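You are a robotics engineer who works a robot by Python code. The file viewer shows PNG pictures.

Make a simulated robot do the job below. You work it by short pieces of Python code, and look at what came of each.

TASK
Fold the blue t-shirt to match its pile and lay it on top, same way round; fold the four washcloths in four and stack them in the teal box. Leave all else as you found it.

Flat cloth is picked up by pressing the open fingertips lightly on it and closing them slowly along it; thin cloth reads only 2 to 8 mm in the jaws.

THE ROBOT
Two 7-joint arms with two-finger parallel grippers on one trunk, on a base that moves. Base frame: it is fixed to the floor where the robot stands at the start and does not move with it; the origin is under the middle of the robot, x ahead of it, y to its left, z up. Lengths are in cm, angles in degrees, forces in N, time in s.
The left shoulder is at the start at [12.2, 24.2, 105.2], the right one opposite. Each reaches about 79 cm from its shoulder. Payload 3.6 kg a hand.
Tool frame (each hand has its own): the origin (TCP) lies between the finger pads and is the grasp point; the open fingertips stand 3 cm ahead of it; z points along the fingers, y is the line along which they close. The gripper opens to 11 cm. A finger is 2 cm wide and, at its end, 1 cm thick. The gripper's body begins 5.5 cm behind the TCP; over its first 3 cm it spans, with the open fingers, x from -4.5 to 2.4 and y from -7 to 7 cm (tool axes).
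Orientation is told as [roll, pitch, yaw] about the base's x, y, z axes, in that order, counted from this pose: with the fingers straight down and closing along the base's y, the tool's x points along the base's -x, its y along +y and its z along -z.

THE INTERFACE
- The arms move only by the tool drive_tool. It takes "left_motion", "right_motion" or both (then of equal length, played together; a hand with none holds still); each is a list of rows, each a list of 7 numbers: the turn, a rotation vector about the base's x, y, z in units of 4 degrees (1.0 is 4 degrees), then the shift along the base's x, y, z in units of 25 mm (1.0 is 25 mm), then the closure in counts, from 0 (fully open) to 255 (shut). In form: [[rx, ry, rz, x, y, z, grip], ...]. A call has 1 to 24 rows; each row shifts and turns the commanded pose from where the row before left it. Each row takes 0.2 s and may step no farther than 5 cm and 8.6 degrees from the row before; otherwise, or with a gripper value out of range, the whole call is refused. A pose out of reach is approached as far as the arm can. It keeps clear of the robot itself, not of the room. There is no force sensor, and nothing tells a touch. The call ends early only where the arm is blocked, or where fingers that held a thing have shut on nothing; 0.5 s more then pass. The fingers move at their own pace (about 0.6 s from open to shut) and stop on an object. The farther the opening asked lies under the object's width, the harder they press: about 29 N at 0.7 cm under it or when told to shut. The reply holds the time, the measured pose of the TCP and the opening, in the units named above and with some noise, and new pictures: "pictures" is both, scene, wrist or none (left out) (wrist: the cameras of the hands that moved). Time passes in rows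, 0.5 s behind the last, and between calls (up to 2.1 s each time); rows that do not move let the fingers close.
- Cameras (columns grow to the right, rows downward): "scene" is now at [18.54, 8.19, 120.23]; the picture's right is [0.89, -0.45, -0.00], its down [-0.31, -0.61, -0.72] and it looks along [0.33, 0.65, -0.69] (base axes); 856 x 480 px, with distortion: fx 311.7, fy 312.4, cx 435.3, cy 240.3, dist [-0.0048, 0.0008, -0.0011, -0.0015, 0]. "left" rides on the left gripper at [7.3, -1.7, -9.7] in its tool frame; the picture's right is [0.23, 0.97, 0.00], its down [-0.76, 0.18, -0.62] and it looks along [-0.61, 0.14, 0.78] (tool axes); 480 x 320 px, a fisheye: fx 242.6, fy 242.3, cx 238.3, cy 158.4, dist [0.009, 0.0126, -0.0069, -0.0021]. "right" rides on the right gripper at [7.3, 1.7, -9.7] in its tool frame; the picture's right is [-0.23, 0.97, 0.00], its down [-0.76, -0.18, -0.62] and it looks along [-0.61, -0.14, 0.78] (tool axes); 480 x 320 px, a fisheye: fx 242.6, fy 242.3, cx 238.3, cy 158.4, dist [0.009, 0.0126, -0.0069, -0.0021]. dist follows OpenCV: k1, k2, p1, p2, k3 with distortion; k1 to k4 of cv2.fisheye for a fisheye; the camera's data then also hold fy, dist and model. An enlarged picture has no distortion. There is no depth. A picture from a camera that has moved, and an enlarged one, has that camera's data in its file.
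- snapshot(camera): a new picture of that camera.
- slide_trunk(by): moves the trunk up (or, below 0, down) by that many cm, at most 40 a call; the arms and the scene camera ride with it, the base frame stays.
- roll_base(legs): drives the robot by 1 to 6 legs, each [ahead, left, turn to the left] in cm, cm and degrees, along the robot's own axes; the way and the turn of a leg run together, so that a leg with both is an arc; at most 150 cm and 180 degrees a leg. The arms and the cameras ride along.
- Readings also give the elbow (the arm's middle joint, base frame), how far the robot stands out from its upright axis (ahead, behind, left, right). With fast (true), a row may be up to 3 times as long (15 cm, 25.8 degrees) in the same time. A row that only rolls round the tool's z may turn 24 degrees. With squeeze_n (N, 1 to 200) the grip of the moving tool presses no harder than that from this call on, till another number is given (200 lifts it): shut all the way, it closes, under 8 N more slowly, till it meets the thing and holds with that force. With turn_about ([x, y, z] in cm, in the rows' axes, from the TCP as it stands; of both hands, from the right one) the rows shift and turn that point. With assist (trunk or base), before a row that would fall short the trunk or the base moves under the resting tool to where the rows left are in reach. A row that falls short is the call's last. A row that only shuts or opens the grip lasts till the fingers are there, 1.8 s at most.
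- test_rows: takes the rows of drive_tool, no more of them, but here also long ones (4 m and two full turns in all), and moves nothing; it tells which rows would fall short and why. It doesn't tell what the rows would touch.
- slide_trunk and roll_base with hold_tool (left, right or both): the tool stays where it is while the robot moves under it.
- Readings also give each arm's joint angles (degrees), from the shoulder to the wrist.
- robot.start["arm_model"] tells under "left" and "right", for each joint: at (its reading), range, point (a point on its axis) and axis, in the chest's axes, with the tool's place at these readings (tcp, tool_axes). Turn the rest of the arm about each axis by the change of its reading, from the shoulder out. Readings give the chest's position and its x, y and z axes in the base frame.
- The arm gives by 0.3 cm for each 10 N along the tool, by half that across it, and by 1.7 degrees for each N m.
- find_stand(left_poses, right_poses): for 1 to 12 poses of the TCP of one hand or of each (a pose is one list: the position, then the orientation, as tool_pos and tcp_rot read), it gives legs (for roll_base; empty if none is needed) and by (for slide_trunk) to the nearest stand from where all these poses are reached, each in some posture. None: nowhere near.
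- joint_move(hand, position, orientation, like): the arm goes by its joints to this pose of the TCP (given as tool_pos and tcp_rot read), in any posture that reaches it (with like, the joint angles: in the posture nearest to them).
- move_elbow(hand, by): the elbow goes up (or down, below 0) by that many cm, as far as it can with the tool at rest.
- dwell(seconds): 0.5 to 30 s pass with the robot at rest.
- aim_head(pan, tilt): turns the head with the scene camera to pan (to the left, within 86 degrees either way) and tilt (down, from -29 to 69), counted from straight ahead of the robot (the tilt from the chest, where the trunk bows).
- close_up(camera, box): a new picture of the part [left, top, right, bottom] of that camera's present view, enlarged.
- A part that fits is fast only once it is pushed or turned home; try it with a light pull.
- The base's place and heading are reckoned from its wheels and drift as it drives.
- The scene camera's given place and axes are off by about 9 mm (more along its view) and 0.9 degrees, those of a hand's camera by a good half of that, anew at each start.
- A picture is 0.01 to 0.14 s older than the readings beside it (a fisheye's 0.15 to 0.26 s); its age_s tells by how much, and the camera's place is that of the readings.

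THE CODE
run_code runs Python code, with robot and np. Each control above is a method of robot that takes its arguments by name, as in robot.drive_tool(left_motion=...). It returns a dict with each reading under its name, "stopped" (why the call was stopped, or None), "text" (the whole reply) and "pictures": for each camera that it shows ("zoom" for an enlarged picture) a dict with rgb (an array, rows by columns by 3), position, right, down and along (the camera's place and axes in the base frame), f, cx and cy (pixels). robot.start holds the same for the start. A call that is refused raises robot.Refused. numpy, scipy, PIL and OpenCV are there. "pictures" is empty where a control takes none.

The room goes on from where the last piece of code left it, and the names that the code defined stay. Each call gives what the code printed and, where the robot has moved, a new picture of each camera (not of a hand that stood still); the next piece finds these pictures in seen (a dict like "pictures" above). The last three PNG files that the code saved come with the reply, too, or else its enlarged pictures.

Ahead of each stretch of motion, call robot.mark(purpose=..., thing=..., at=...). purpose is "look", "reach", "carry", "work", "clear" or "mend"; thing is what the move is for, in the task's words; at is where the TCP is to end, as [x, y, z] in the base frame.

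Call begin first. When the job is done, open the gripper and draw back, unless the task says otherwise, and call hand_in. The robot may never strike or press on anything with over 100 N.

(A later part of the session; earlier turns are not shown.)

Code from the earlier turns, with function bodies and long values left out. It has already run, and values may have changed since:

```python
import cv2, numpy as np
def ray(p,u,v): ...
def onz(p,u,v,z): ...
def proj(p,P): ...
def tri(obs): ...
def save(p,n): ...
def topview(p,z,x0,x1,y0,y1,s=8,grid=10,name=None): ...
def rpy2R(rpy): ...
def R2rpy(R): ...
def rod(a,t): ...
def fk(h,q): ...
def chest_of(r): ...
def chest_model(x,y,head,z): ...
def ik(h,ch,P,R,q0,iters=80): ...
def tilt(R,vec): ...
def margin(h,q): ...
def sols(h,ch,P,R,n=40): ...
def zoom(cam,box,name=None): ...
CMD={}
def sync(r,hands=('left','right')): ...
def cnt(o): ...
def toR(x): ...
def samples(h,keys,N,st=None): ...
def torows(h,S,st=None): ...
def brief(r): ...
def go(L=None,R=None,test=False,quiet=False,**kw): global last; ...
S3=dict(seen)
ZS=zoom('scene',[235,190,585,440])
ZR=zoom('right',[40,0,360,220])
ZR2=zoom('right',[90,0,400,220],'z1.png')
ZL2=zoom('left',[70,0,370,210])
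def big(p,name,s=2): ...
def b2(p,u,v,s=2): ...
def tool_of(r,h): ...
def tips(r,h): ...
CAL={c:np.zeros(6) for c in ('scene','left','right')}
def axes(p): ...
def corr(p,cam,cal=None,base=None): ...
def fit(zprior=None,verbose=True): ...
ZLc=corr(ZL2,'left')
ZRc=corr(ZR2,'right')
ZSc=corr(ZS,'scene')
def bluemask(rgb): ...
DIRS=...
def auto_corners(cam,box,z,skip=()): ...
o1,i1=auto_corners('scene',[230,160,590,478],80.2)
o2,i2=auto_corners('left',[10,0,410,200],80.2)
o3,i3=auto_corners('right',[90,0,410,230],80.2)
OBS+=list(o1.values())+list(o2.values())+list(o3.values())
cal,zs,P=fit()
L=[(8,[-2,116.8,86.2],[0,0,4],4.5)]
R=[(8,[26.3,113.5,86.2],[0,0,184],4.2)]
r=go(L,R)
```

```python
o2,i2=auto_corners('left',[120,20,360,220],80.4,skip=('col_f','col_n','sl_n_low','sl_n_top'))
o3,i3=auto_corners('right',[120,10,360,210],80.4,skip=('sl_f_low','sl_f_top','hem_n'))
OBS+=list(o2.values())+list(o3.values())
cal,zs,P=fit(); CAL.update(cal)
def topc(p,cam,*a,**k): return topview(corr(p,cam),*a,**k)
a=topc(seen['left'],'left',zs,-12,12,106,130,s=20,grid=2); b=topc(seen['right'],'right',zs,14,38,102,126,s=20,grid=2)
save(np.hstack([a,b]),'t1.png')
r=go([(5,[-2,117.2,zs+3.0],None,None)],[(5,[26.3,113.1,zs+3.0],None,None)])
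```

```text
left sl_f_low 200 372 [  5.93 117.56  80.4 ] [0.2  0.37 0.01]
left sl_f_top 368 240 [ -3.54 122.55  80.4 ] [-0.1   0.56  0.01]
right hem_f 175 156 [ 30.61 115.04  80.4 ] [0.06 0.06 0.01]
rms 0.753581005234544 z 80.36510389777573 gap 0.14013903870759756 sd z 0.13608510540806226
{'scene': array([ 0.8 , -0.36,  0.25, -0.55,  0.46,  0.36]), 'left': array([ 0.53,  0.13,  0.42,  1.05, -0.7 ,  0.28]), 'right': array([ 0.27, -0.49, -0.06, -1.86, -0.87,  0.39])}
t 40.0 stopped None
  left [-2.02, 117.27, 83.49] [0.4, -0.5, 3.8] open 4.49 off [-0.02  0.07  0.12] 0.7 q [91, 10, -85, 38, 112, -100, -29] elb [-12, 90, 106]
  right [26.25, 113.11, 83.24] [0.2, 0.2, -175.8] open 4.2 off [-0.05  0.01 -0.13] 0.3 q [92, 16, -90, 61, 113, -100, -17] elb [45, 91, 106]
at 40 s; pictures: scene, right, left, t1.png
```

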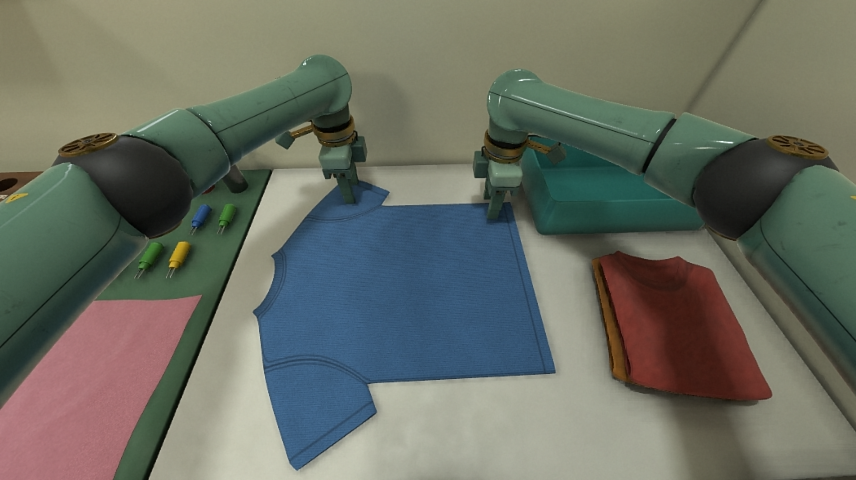

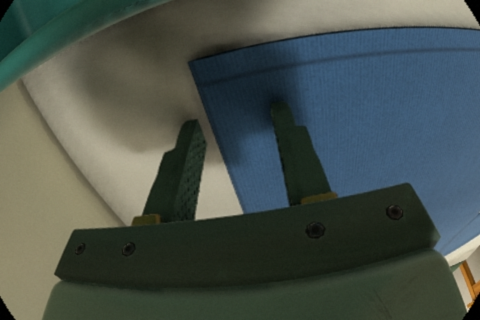

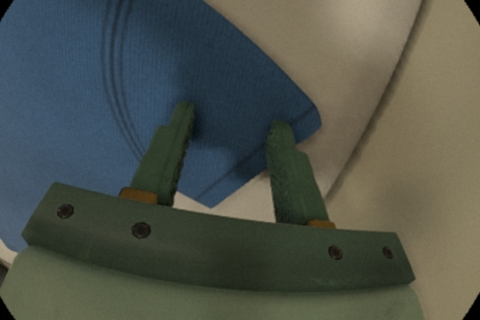

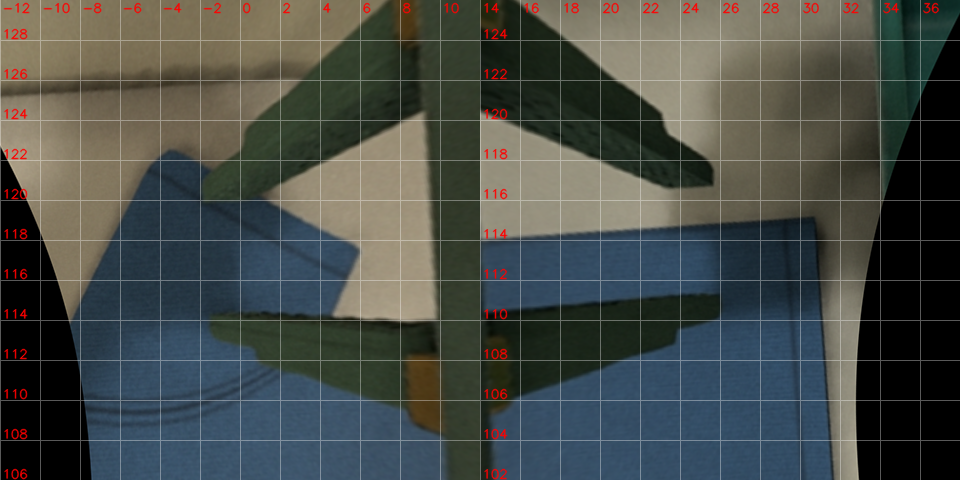

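```python
r=go(None,[(2,[26.3,113.0,82.95],None,None)])
```

```text
t 40.7 stopped None
  left [-2.01, 117.29, 83.49] [0.4, -0.4, 3.8] open 4.49 off [-0.01  0.09  0.12] 0.6 q [91, 10, -85, 38, 112, -100, -29] elb [-12, 90, 106]
  right [26.26, 113.03, 82.94] [0.2, 0.2, -175.8] open 4.2 off [-0.04  0.03 -0.01] 0.3 q [91, 16, -90, 61, 113, -99, -17] elb [45, 91, 106]
at 41 s; pictures: scene, right
```

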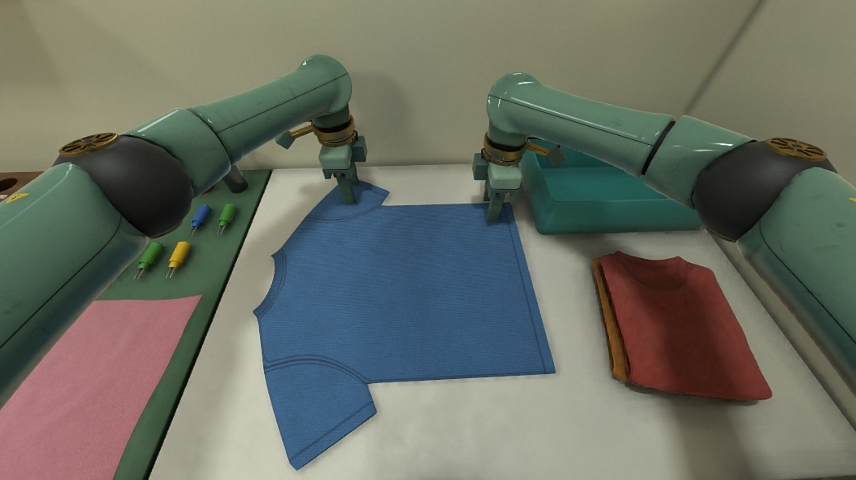

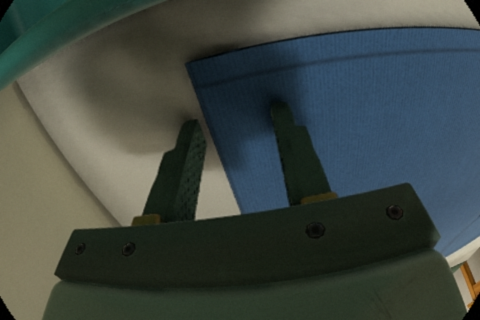

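```python
ang=np.radians(4.2); U=np.array([np.cos(ang),np.sin(ang),0]); V=np.array([-np.sin(ang),np.cos(ang),0]); Z=np.array([0,0,1.])
pL=CMD['left']['p']; pR=CMD['right']['p']
r=go([(1,pL,None,4.5),(8,pL-1.7*V,None,0.0),(9,None,None,0)],[(1,pR-0.15*Z,None,4.2),(8,pR-0.15*Z-1.6*V,None,0.0),(9,None,None,0)])
a=zoom('left',[150,40,330,200]); b=zoom('right',[150,40,330,200]); save(np.hstack([a['rgb'],b['rgb']]),'z1.png')
zoom('scene',[290,140,560,260],'z2.png');
```

```text
t 48.1 stopped None
  left [-1.82, 115.7, 83.51] [0.4, -0.2, 3.9] open 0.32 off [0.06 0.2  0.14] 0.5 q [91, 15, -85, 49, 112, -100, -23] elb [-15, 90, 106]
  right [26.38, 111.48, 82.87] [0.0, 0.0, -175.9] open 0.61 off [-0.04  0.08  0.07] 0.1 q [91, 19, -91, 68, 112, -99, -13] elb [47, 91, 106]
at 48 s; pictures: scene, right, left, z1.png, z2.png
```

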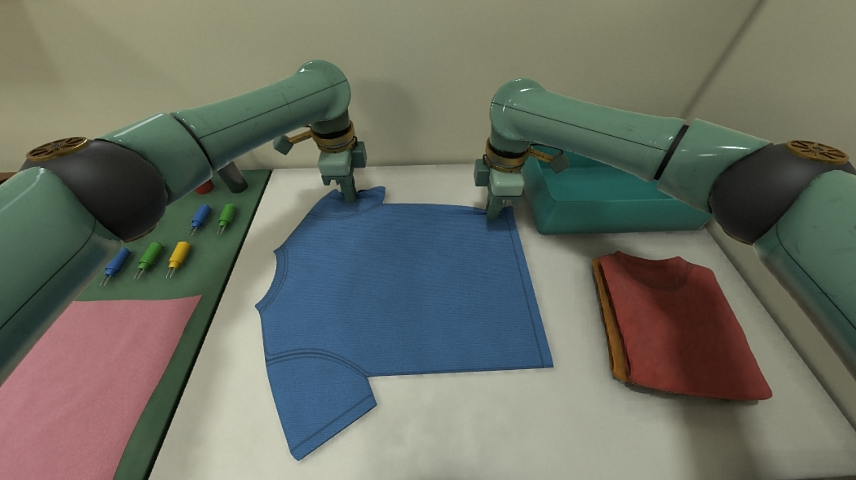

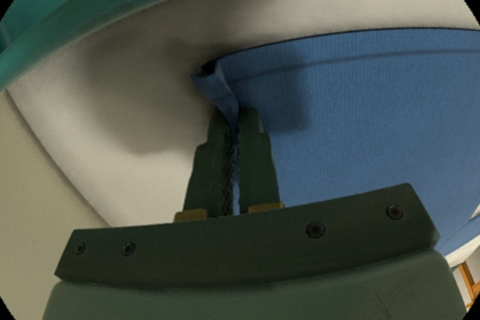

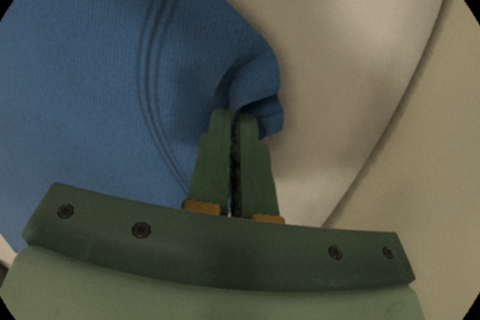

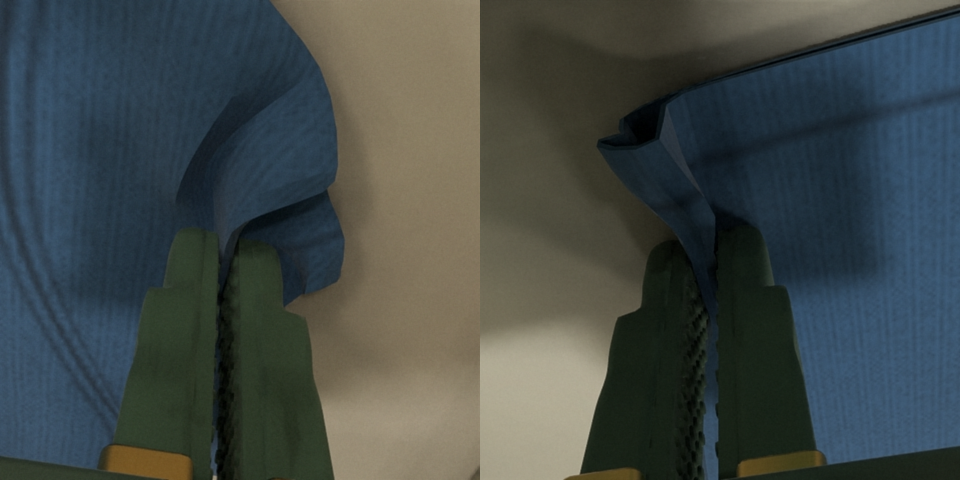

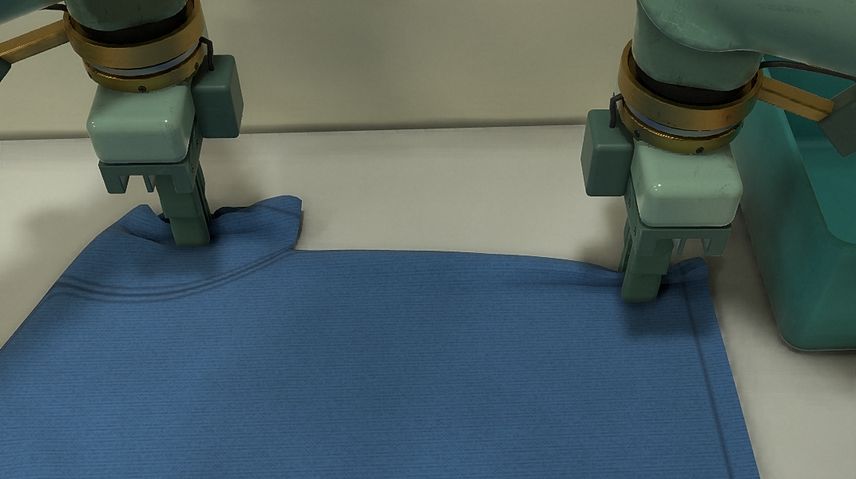

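```python
o1,i1=auto_corners('scene',[230,160,590,478],80.3,skip=('hem_f','sl_f_low','sl_f_top'))
N={k:onz(corr(o[1],'scene'),o[2],o[3],80.3) for k,o in o1.items()}
hc=N['hem_n']+16.4*V; cc=(N['col_f']+N['col_n'])/2
ang=np.arctan2(*(hc-cc)[[1,0]]); print(hc,cc,np.degrees(ang))
U=np.array([np.cos(ang),np.sin(ang),0]); V=np.array([-np.sin(ang),np.cos(ang),0])
def tip(h): return CMD[h]['p']+3*CMD[h]['R'][:,2]
def tk(n,t,R,o=None):
    R=toR(R); return (n,np.array(t,float)-3*R[:,2],R,o)
def arc(h,t0,axis_pt,Vd,thetas,rows,tilts,R0_,hs=0.9,loss=0.9,zend=0.9):
    # Vd points from the fold line to the grip; the flap turns up and over
    r_=(t0-axis_pt)@Vd; foot=t0-r_*Vd; ax=np.cross(Vd,Z); ks=[]
    for th,n,tl in zip(thetas,rows,tilts):
        a=np.radians(th); s=th/180
        t=foot+(r_-loss*s)*np.cos(a)*Vd+(hs*r_*np.sin(a)+zend*s)*Z
        ks.append(tk(n,t,tilt(R0_,ax*tl)))
    return ks
FL=hc+8.2*V
tL0=tip('left')-0.15*V; tR0=tip('right')-0.3*V; tL0[2]=80.5; tR0[2]=79.9
RL0=CMD['left']['R']; RR0=CMD['right']['R']
print('radii',(tL0-FL)@V,(tR0-FL)@V)
robot.mark(purpose='work',thing='blue t-shirt, fold the far side in',at=[27,102,84])
th=[15,40,70,100]; rw=[2,4,6,9]; tl=[2,7,13,20]
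r=go(arc('left',tL0,FL,V,th,rw,tl,RL0),arc('right',tR0,FL,V,th,rw,tl,RR0,hs=1.0))
zoom('scene',[230,130,590,330],'z2.png');
```

```text
scene hem_n 643 311 [32.68 83.11 80.3 ] [-0.22  0.78 -0.07]
scene col_f 224 137 [-13.06 101.97  80.3 ] [ 0.19  0.93 -0.07]
scene col_n 196 221 [-12.4   91.18  80.3 ] [ 0.15  0.92 -0.07]
scene sl_n_low 377 368 [ 8.47 77.8  80.3 ] [-0.17  1.   -0.07]
scene sl_n_top 260 452 [-0.   71.64 80.3 ] [-0.17  1.08 -0.07]
[31.48 99.46 80.3 ] [-12.73  96.57  80.3 ] 3.7366966009537435
radii 9.832274374833714 3.7468483078560952
t 50.4 stopped None
  left [-1.02, 103.02, 92.45] [19.9, -0.4, 3.7] open 0.32 off [ 0.03  0.12 -0.08] 0.4 q [101, 40, -92, 114, 100, -100, 18] elb [-27, 85, 111]
  right [26.72, 105.82, 86.88] [-20.0, 0.0, -175.9] open 0.31 off [-0.06  0.04 -0.03] 0.1 q [94, 34, -93, 106, 90, -93, 11] elb [54, 89, 108]
at 50 s; pictures: scene, right, left, z2.png
```

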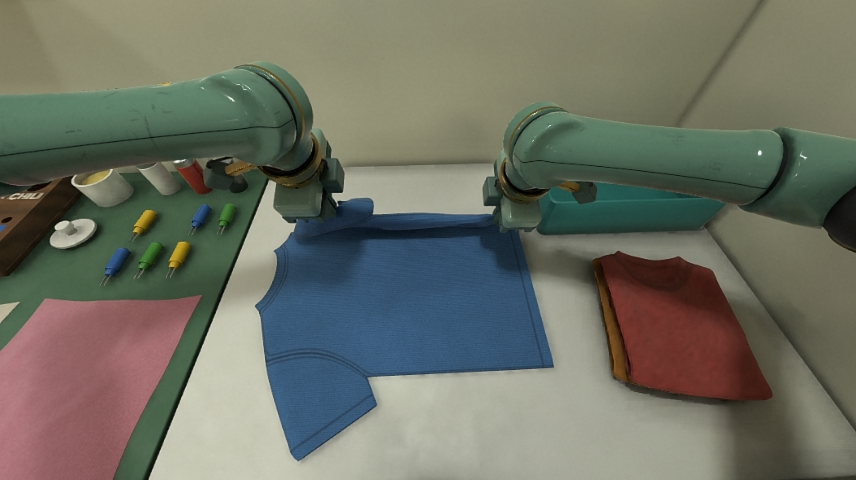

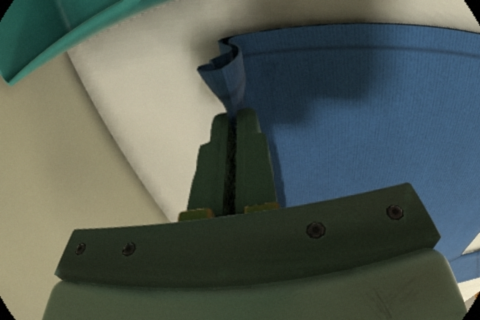

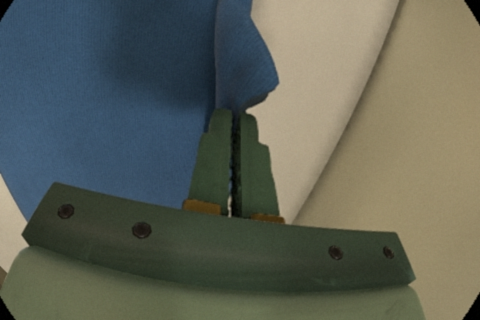

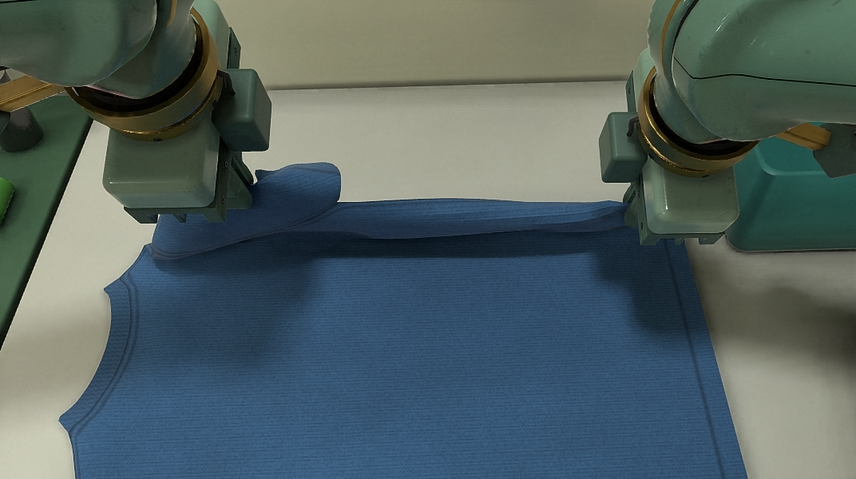

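```python
a=zoom('left',[130,0,330,170]); b=zoom('right',[130,0,330,170]); save(np.hstack([a['rgb'],b['rgb']]),'z1.png')
zoom('scene',[300,180,530,260],'z2.png');
```

```text
at 51 s; pictures: z1.png, z2.png
```

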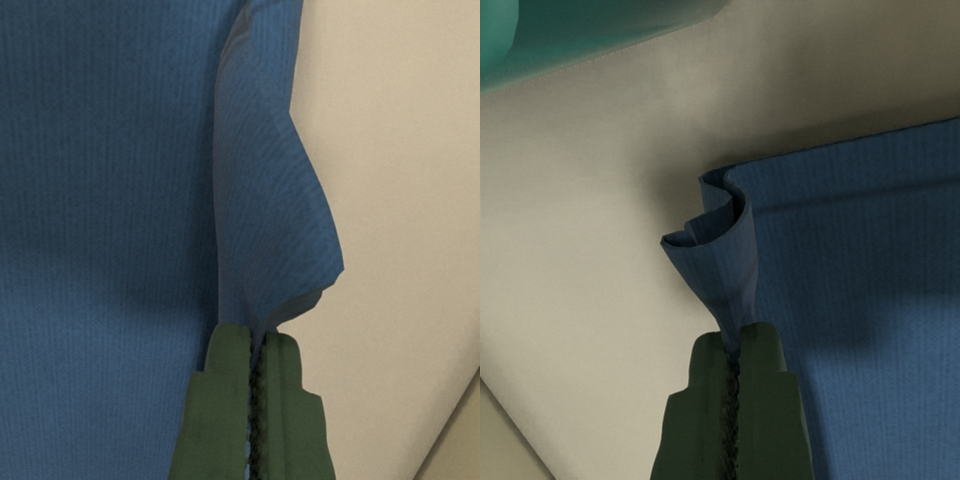

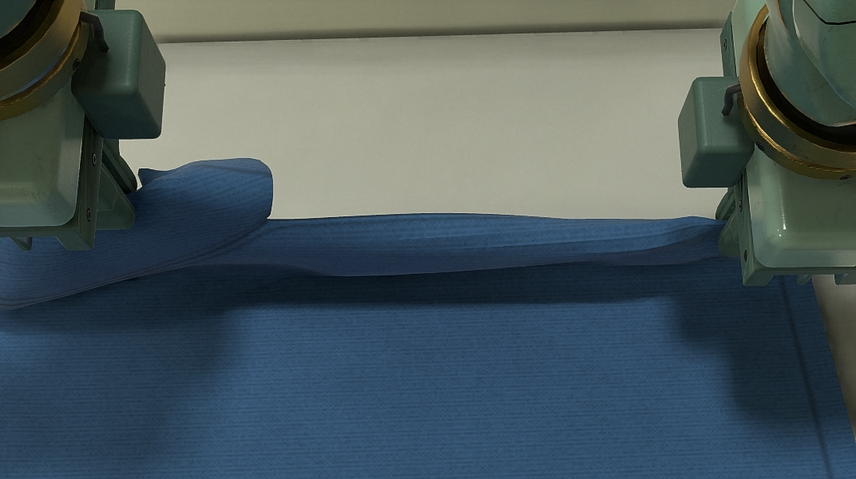

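```python
th=[130,158,180]; rw=[3,5,8]; tl=[26,31,35]
kl=arc('left',tL0,FL,V,th,rw,tl,RL0,loss=0.5,zend=1.2); kr=arc('right',tR0,FL,V,th,rw,tl,RR0,hs=1.0,loss=0.0,zend=1.4)
r=go(kl,kr)
a=zoom('left',[110,0,350,190]); b=zoom('right',[110,0,350,190]); save(np.hstack([a['rgb'],b['rgb']]),'z1.png')
p=zoom('scene',[230,160,590,478]); topc(p,'scene',80.8,-20,40,66,124,s=14,grid=5,name='t1.png');
```

```text
t 52.7 stopped None
  left [-0.47, 94.58, 84.02] [35.3, -0.2, 3.7] open 0.31 off [ 0.03  0.07 -0.14] 0.4 q [87, 43, -104, 135, 64, -106, 45] elb [-28, 83, 105]
  right [27.06, 101.92, 83.73] [-35.2, 0.4, -176.0] open 0.31 off [ 0.02  0.01 -0.03] 0.3 q [88, 38, -100, 121, 63, -94, 29] elb [56, 87, 105]
at 53 s; pictures: scene, right, left, z1.png, t1.png
```

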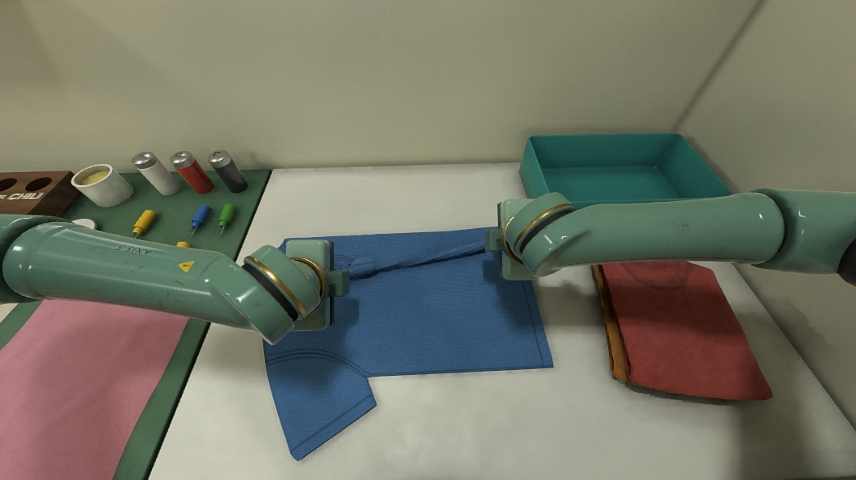

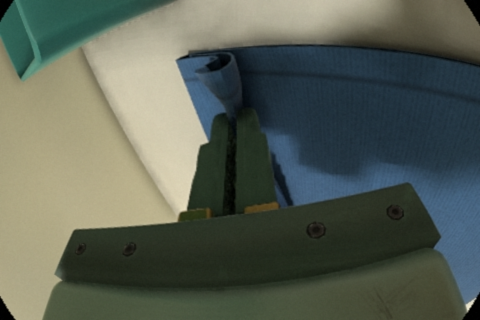

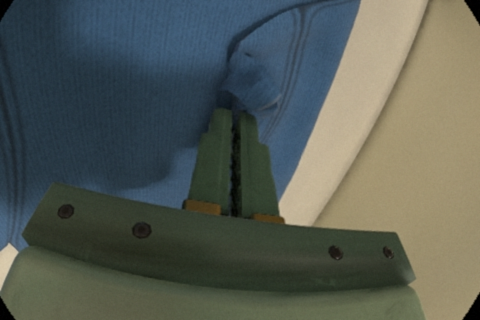

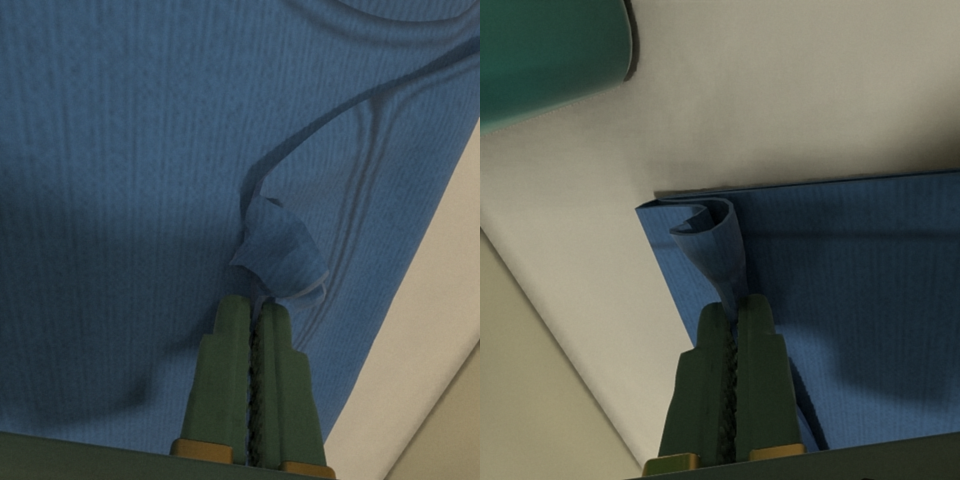

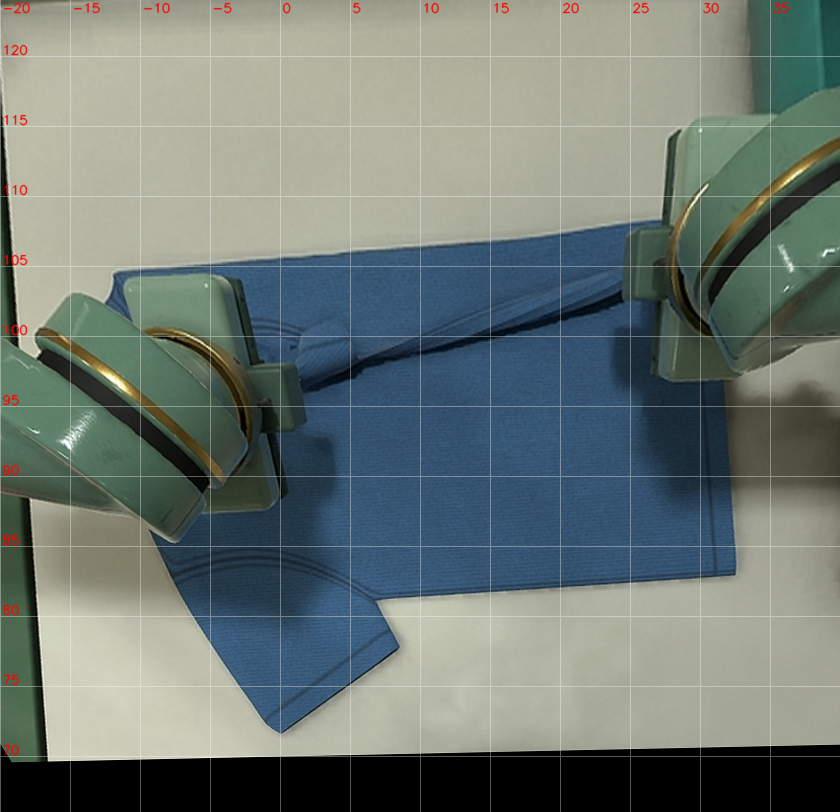

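```python
tl_=tip('left'); tr_=tip('right'); print(tl_,tr_)
robot.mark(purpose='clear',thing='blue t-shirt, far flap',at=[27,95,95])
kl=[tk(2,tl_-0.3*V,tilt(RL0,U*33),0),tk(4,tl_-1.0*V+0.5*Z,tilt(RL0,U*24),2.6),tk(8,tl_-6.5*V+0.2*Z,tilt(RL0,U*10),2.6),tk(13,tl_-9*V+9*Z,tilt(RL0,U*5),3.5)]
kr=[tk(2,tr_-1.3*V,tilt(RR0,U*33),0),tk(4,tr_-1.8*V+0.3*Z,tilt(RR0,U*24),2.6),tk(8,tr_-7.0*V+0.0*Z,tilt(RR0,U*10),2.6),tk(13,tr_-11*V+9.5*Z,tilt(RR0,U*5),3.5)]
r=go(kl,kr)
p=zoom('scene',[230,160,590,478],'z1.png'); topc(p,'scene',80.8,-20,40,66,124,s=14,grid=5,name='t1.png');
```

```text
[-0.62 96.23 81.7 ] [ 26.93 103.63  81.3 ]
t 55.7 stopped None
  left [0.01, 87.02, 93.59] [5.2, -0.3, 3.6] open 3.45 off [ 0.02  0.03 -0.1 ] 0.5 q [109, 44, -96, 138, 120, -104, 39] elb [-29, 83, 115]
  right [27.66, 92.39, 93.71] [-5.1, 0.1, -175.9] open 3.47 off [ 0.    0.   -0.08] 0.2 q [109, 39, -96, 127, 120, -103, 28] elb [56, 88, 115]
at 56 s; pictures: scene, right, left, z1.png, t1.png
```

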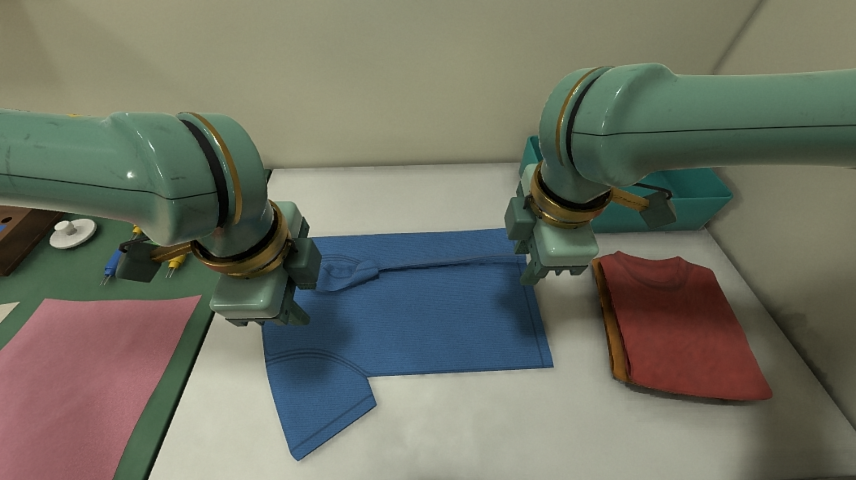

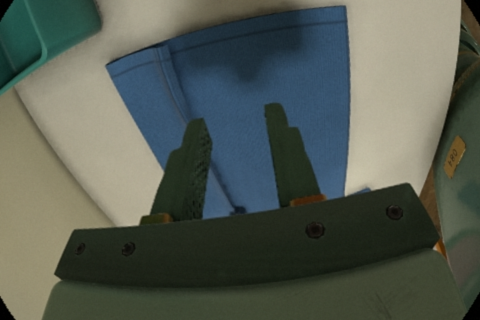

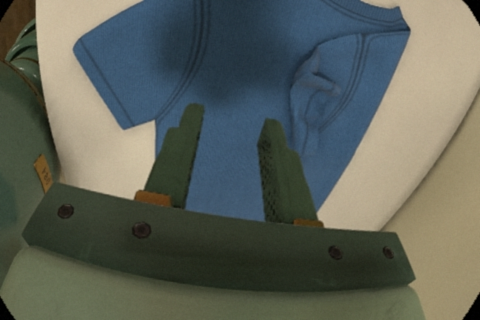

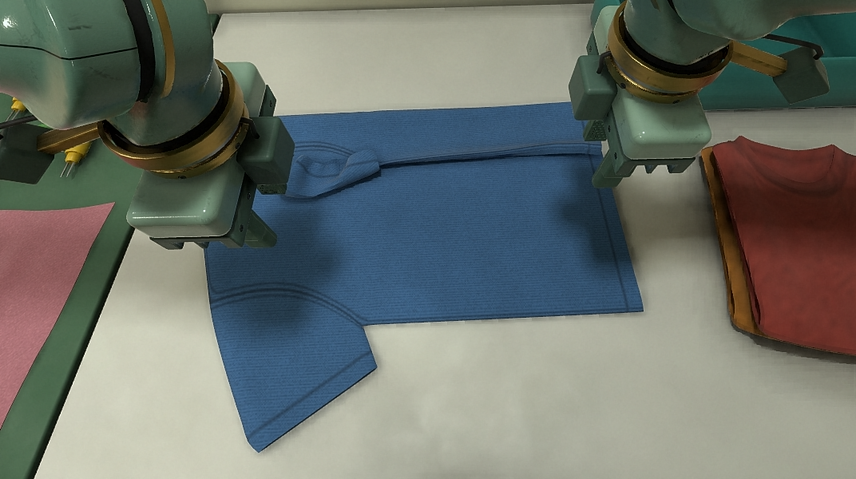

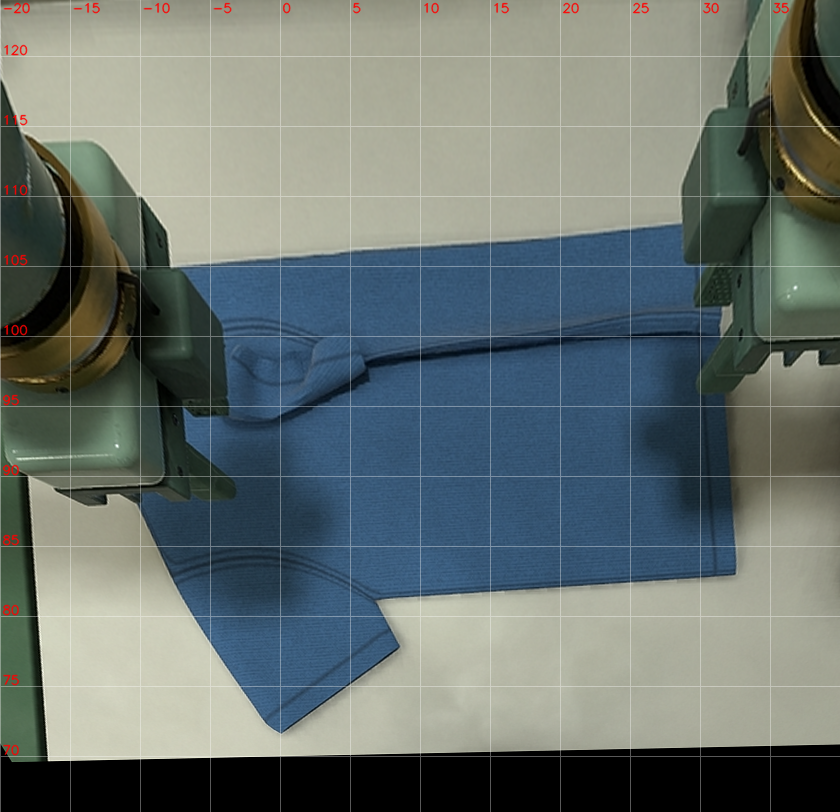

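```python
a=zoom('left',[260,20,400,170]); b=zoom('right',[80,10,260,220]); save(np.hstack([a['rgb'],b['rgb']]),'z1.png')
zoom('scene',[300,235,410,305],'z2.png');
```

```text
at 56 s; pictures: z1.png, z2.png
```

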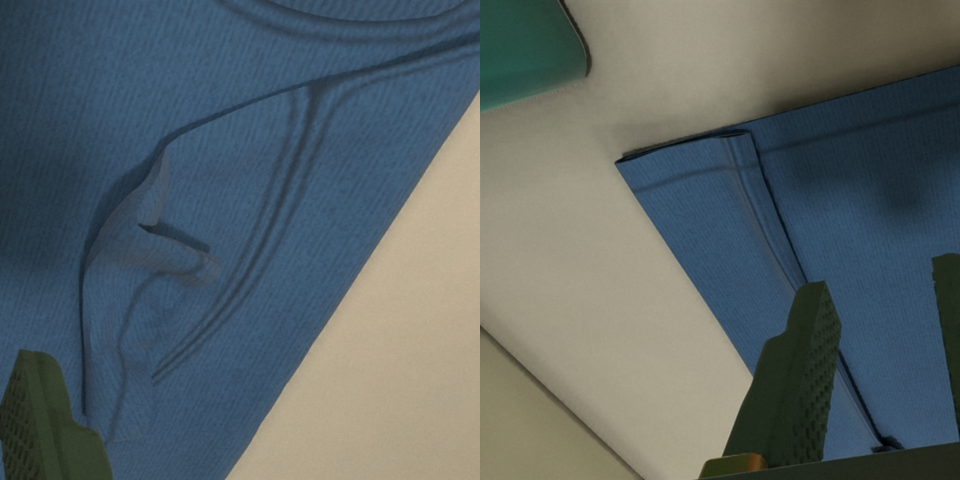

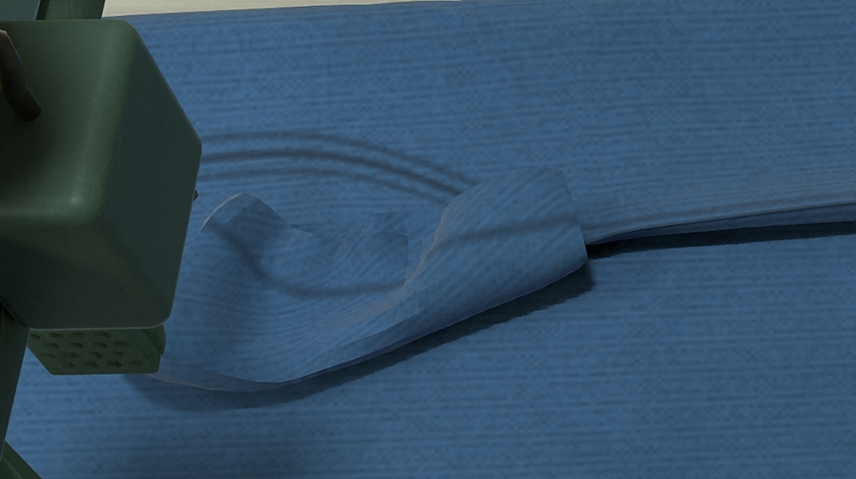

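```python
robot.mark(purpose='reach',thing='blue t-shirt, near sleeve and near hem corner',at=[29,84.5,83])
r=robot.slide_trunk(by=11,hold_tool='both'); last=r; brief(r); print(r['chest position'])
gL=np.array([1.0,73.9,0]); gR=N['hem_n']-3.2*U+1.25*V; gR[2]=0; print(gR)
L=[(7,gL+85.0*Z,[0,0,16],3.6)]; R=[(7,gR+84.6*Z,[0,0,183.7],3.6)]
go(L,R,test=True)
```

```text
t 58.0 stopped None
  left [0.02, 87.05, 93.58] [5.3, -0.3, 3.6] open 3.45 off [ 0.03  0.06 -0.11] 0.6 q [87, 42, -102, 127, 96, -95, 28] elb [-28, 80, 118]
  right [27.64, 92.43, 93.59] [-5.0, 0.1, -175.7] open 3.47 off [-0.02  0.04 -0.2 ] 0.3 q [88, 36, -101, 116, 100, -94, 18] elb [55, 84, 119]
[15.91, 54.86, 123.32]
[29.4  84.14  0.  ]
left max step 3.35 max turn 2.3
right max step 2.65 max turn 0.9
every row is in reach
at 58 s; pictures: scene
```

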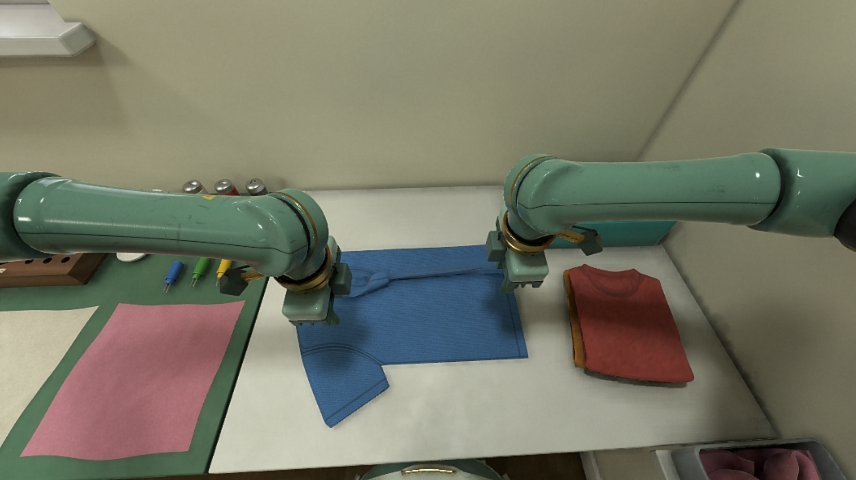

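```python
def offz(h): return last[h+'_tool_pos'][2]-CMD[h]['p'][2]
def press(hands,want=0.06,step=0.25,maxn=5):
    for i in range(maxn):
        K={h:[(1,CMD[h]['p']-step*Z,None,None)] for h in hands if offz(h)<want}
        if not K: break
        go(K.get('left'),K.get('right'),quiet=True)
        print('press',{h:(round(CMD[h]['p'][2],2),round(offz(h),2)) for h in hands})
L=[(7,gL+85.5*Z,[0,0,16],3.6),(10,gL+83.3*Z,None,None)]; R=[(7,gR+85.0*Z,[0,0,183.7],3.6),(10,gR+82.9*Z,None,None)]
r=go(L,R); press(('left','right'))
a=zoom('left',[150,40,330,200]); b=zoom('right',[150,40,330,200]); save(np.hstack([a['rgb'],b['rgb']]),'z1.png')
```

```text
t 60.3 stopped None
  left [1.01, 73.88, 83.25] [0.3, -0.2, 15.7] open 3.45 off [ 0.01 -0.02 -0.05] 0.5 q [69, 39, -114, 134, 73, -94, 57] elb [-27, 78, 110]
  right [29.39, 84.18, 82.92] [-0.1, -0.1, -176.0] open 3.45 off [-0.01  0.04  0.02] 0.3 q [73, 38, -107, 119, 82, -86, 21] elb [57, 82, 112]
press {'left': (np.float64(83.05), np.float64(0.17)), 'right': (np.float64(82.65), np.float64(0.23))}
at 61 s; pictures: scene, right, left, z1.png
```

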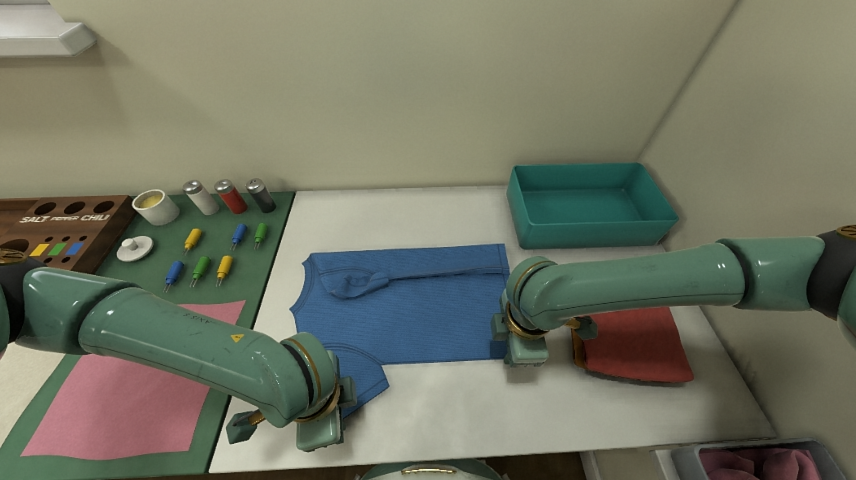

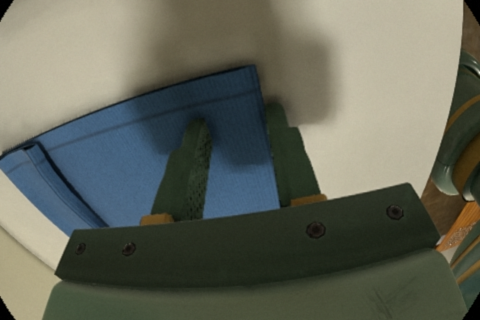

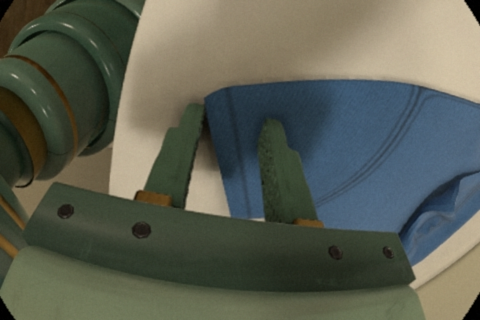

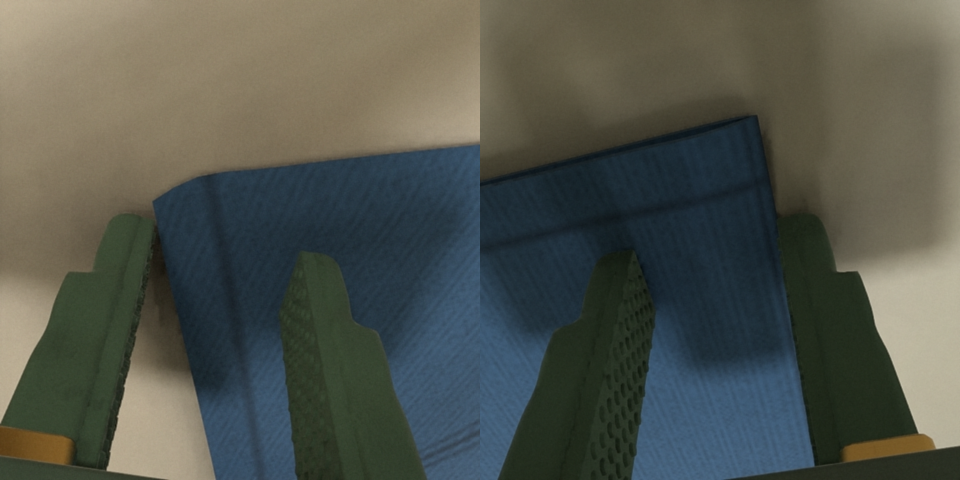

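```python
def pinch(shifts,n=6,dz=0.0,**kw):
    global last
    rows={}
    for h,s in shifts.items():
        o=CMD[h]['o']; s=np.array(s,float)+dz*Z
        rows[h+'_motion']=[[0,0,0]+[float(v) for v in s/n/2.5]+[cnt(o*(1-(i+1)/n))] for i in range(n)]
        CMD[h]['p']=CMD[h]['p']+s; CMD[h]['o']=0.0
    last=robot.drive_tool(**rows,**kw); brief(last); return last
def ydir(h,toward):
    y=CMD[h]['R'][:,1].copy(); y[2]=0; y/=np.linalg.norm(y); return y*np.sign(y@toward)
def handz(box=[150,40,330,200],name='z1.png'):
    a=zoom('left',box); b=zoom('right',box); save(np.hstack([a['rgb'],b['rgb']]),name); return a,b
r=pinch({'left':1.6*ydir('left',V),'right':1.6*ydir('right',V)})
handz();
```

```text
t 62.5 stopped None
  left [0.68, 75.31, 83.24] [-0.1, -0.3, 15.8] open 0.36 off [ 0.12 -0.13  0.19] 0.4 q [70, 40, -113, 132, 74, -92, 53] elb [-27, 78, 111]
  right [29.28, 85.64, 82.88] [-0.2, 0.0, -176.0] open 0.41 off [-0.02 -0.1   0.23] 0.4 q [73, 38, -106, 116, 84, -86, 18] elb [56, 82, 112]
at 62 s; pictures: scene, right, left, z1.png
```

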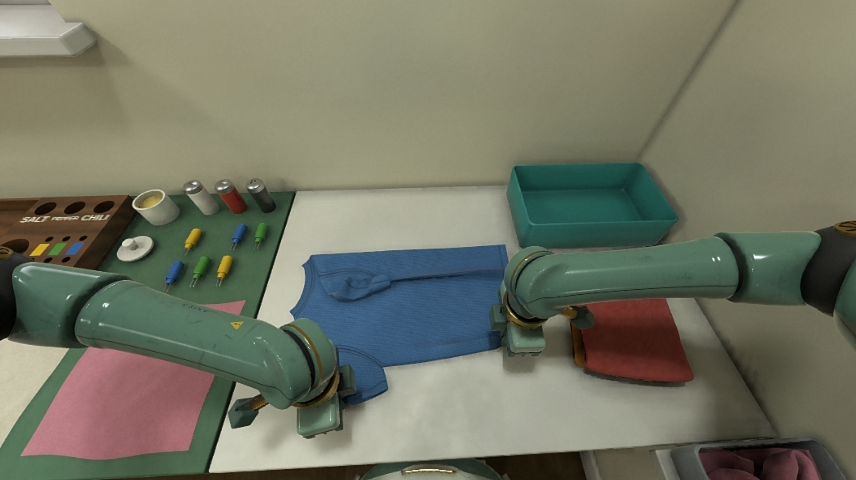

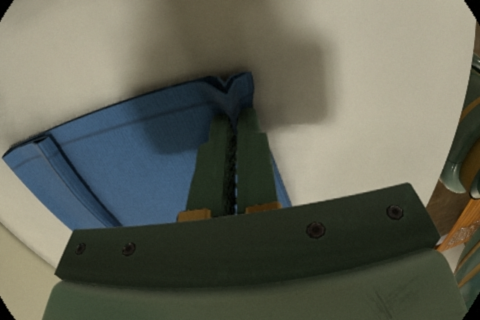

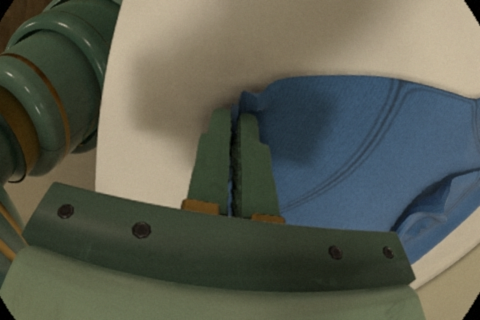

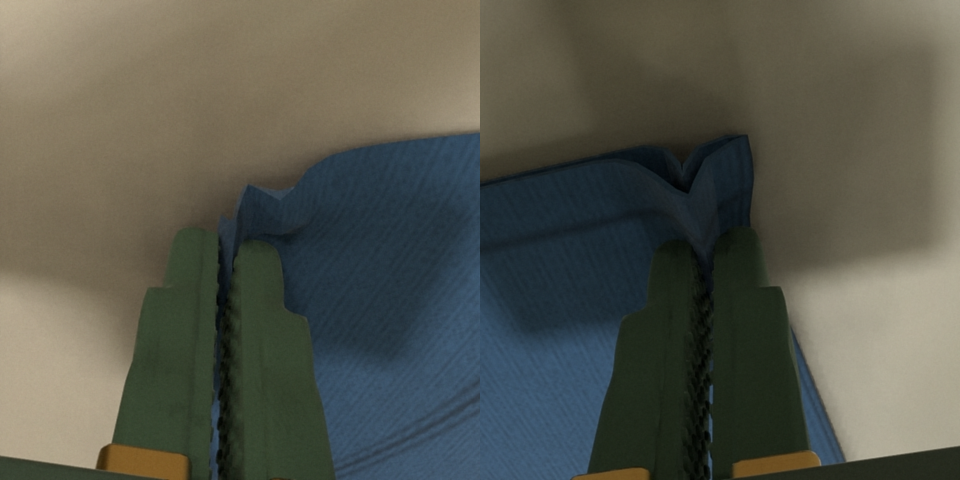

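```python
sc=corr(S3['scene'],'scene'); rc=corr(ZR,'right')
big(ZR,'z1.png')
print(tri([(corr(ZS,'scene'),742,152),(corr(o1['hem_n'][1],'scene'),741,137)]),tri([(corr(ZS,'scene'),832,161),(corr(o1['hem_n'][1],'scene'),835,145)]))
a=topview(sc,84.3,34,66,72,108,s=16,grid=2); b=topview(rc,84.3,34,66,72,108,s=16,grid=2); save(np.hstack([a,b]),'t1.png')
```

```text
(array([ 46.63, 101.48,  83.02]), [0.05, 0.05]) (array([ 56.46, 100.38,  83.29]), [0.0, 0.0])
at 62 s; pictures: z1.png, t1.png
```

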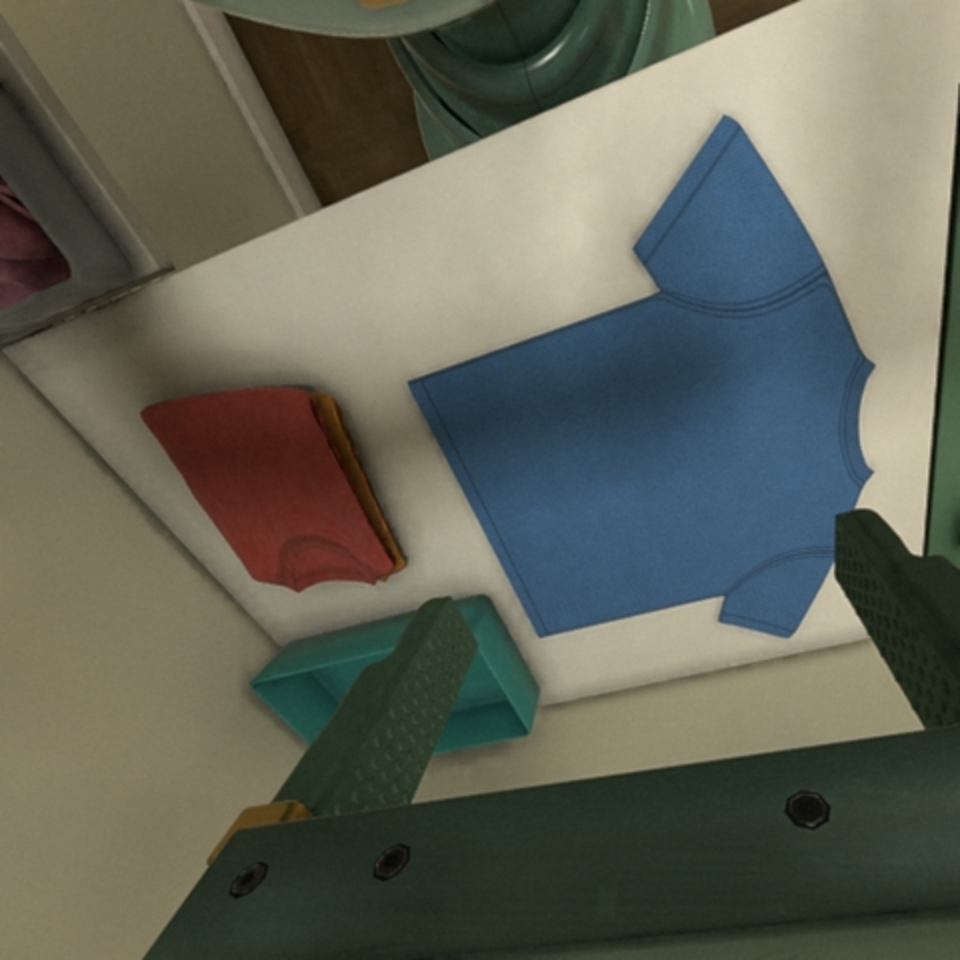

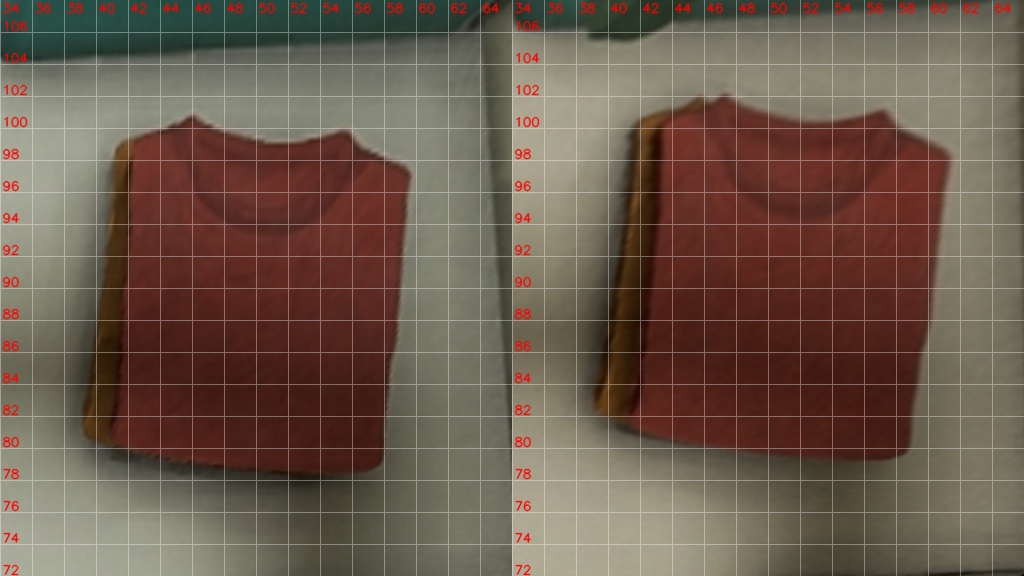

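```python
FL=hc-8.5*V
tL0=tip('left'); tR0=tip('right'); tL0[2]=80.25; tR0[2]=79.9
RL0=CMD['left']['R']; RR0=CMD['right']['R']
print('radii',(tL0-FL)@V,(tR0-FL)@V)
th=[15,40,70,100,130,158,180]; rw=[2,4,6,8,10,12,15]; tl=[1,4,7,10,13,15,17]
kl=arc('left',tL0,FL,-V,th,rw,tl,RL0,hs=0.8,loss=0.5,zend=1.6); kr=arc('right',tR0,FL,-V,th,rw,tl,RR0,hs=0.95,loss=0.0,zend=1.3)
kl=[tk(n,p+3*R[:,2],tilt(rpy2R([0,0,16-22*t_/180]),-U*a_)) for (n,p,R,o),t_,a_ in zip(kl,th,tl)]
go(kl,kr,test=True)
robot.mark(purpose='work',thing='blue t-shirt, fold the near side in',at=kr[-1][1].tolist())
r=go(kl,kr)
handz([110,0,350,190])
p=zoom('scene',[230,180,590,470]); topc(p,'scene',80.8,-20,40,66,124,s=14,grid=5,name='t1.png');
```

```text
radii -13.457752366516843 -5.049464164731669
left max step 3.53 max turn 2.4
right max step 1.43 max turn 1.6
every row is in reach
t 66.0 stopped None
  left [-1.12, 102.73, 84.66] [-16.5, -3.1, -5.6] open 0.36 off [ 0.1   0.06 -0.06] 0.4 q [76, 17, -93, 53, 122, -102, -30] elb [-16, 85, 113]
  right [28.55, 96.71, 83.97] [16.9, -0.1, -176.1] open 0.39 off [-0.04  0.02 -0.1 ] 0.2 q [77, 24, -100, 77, 119, -95, -11] elb [49, 86, 113]
at 66 s; pictures: scene, right, left, z1.png, t1.png
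```

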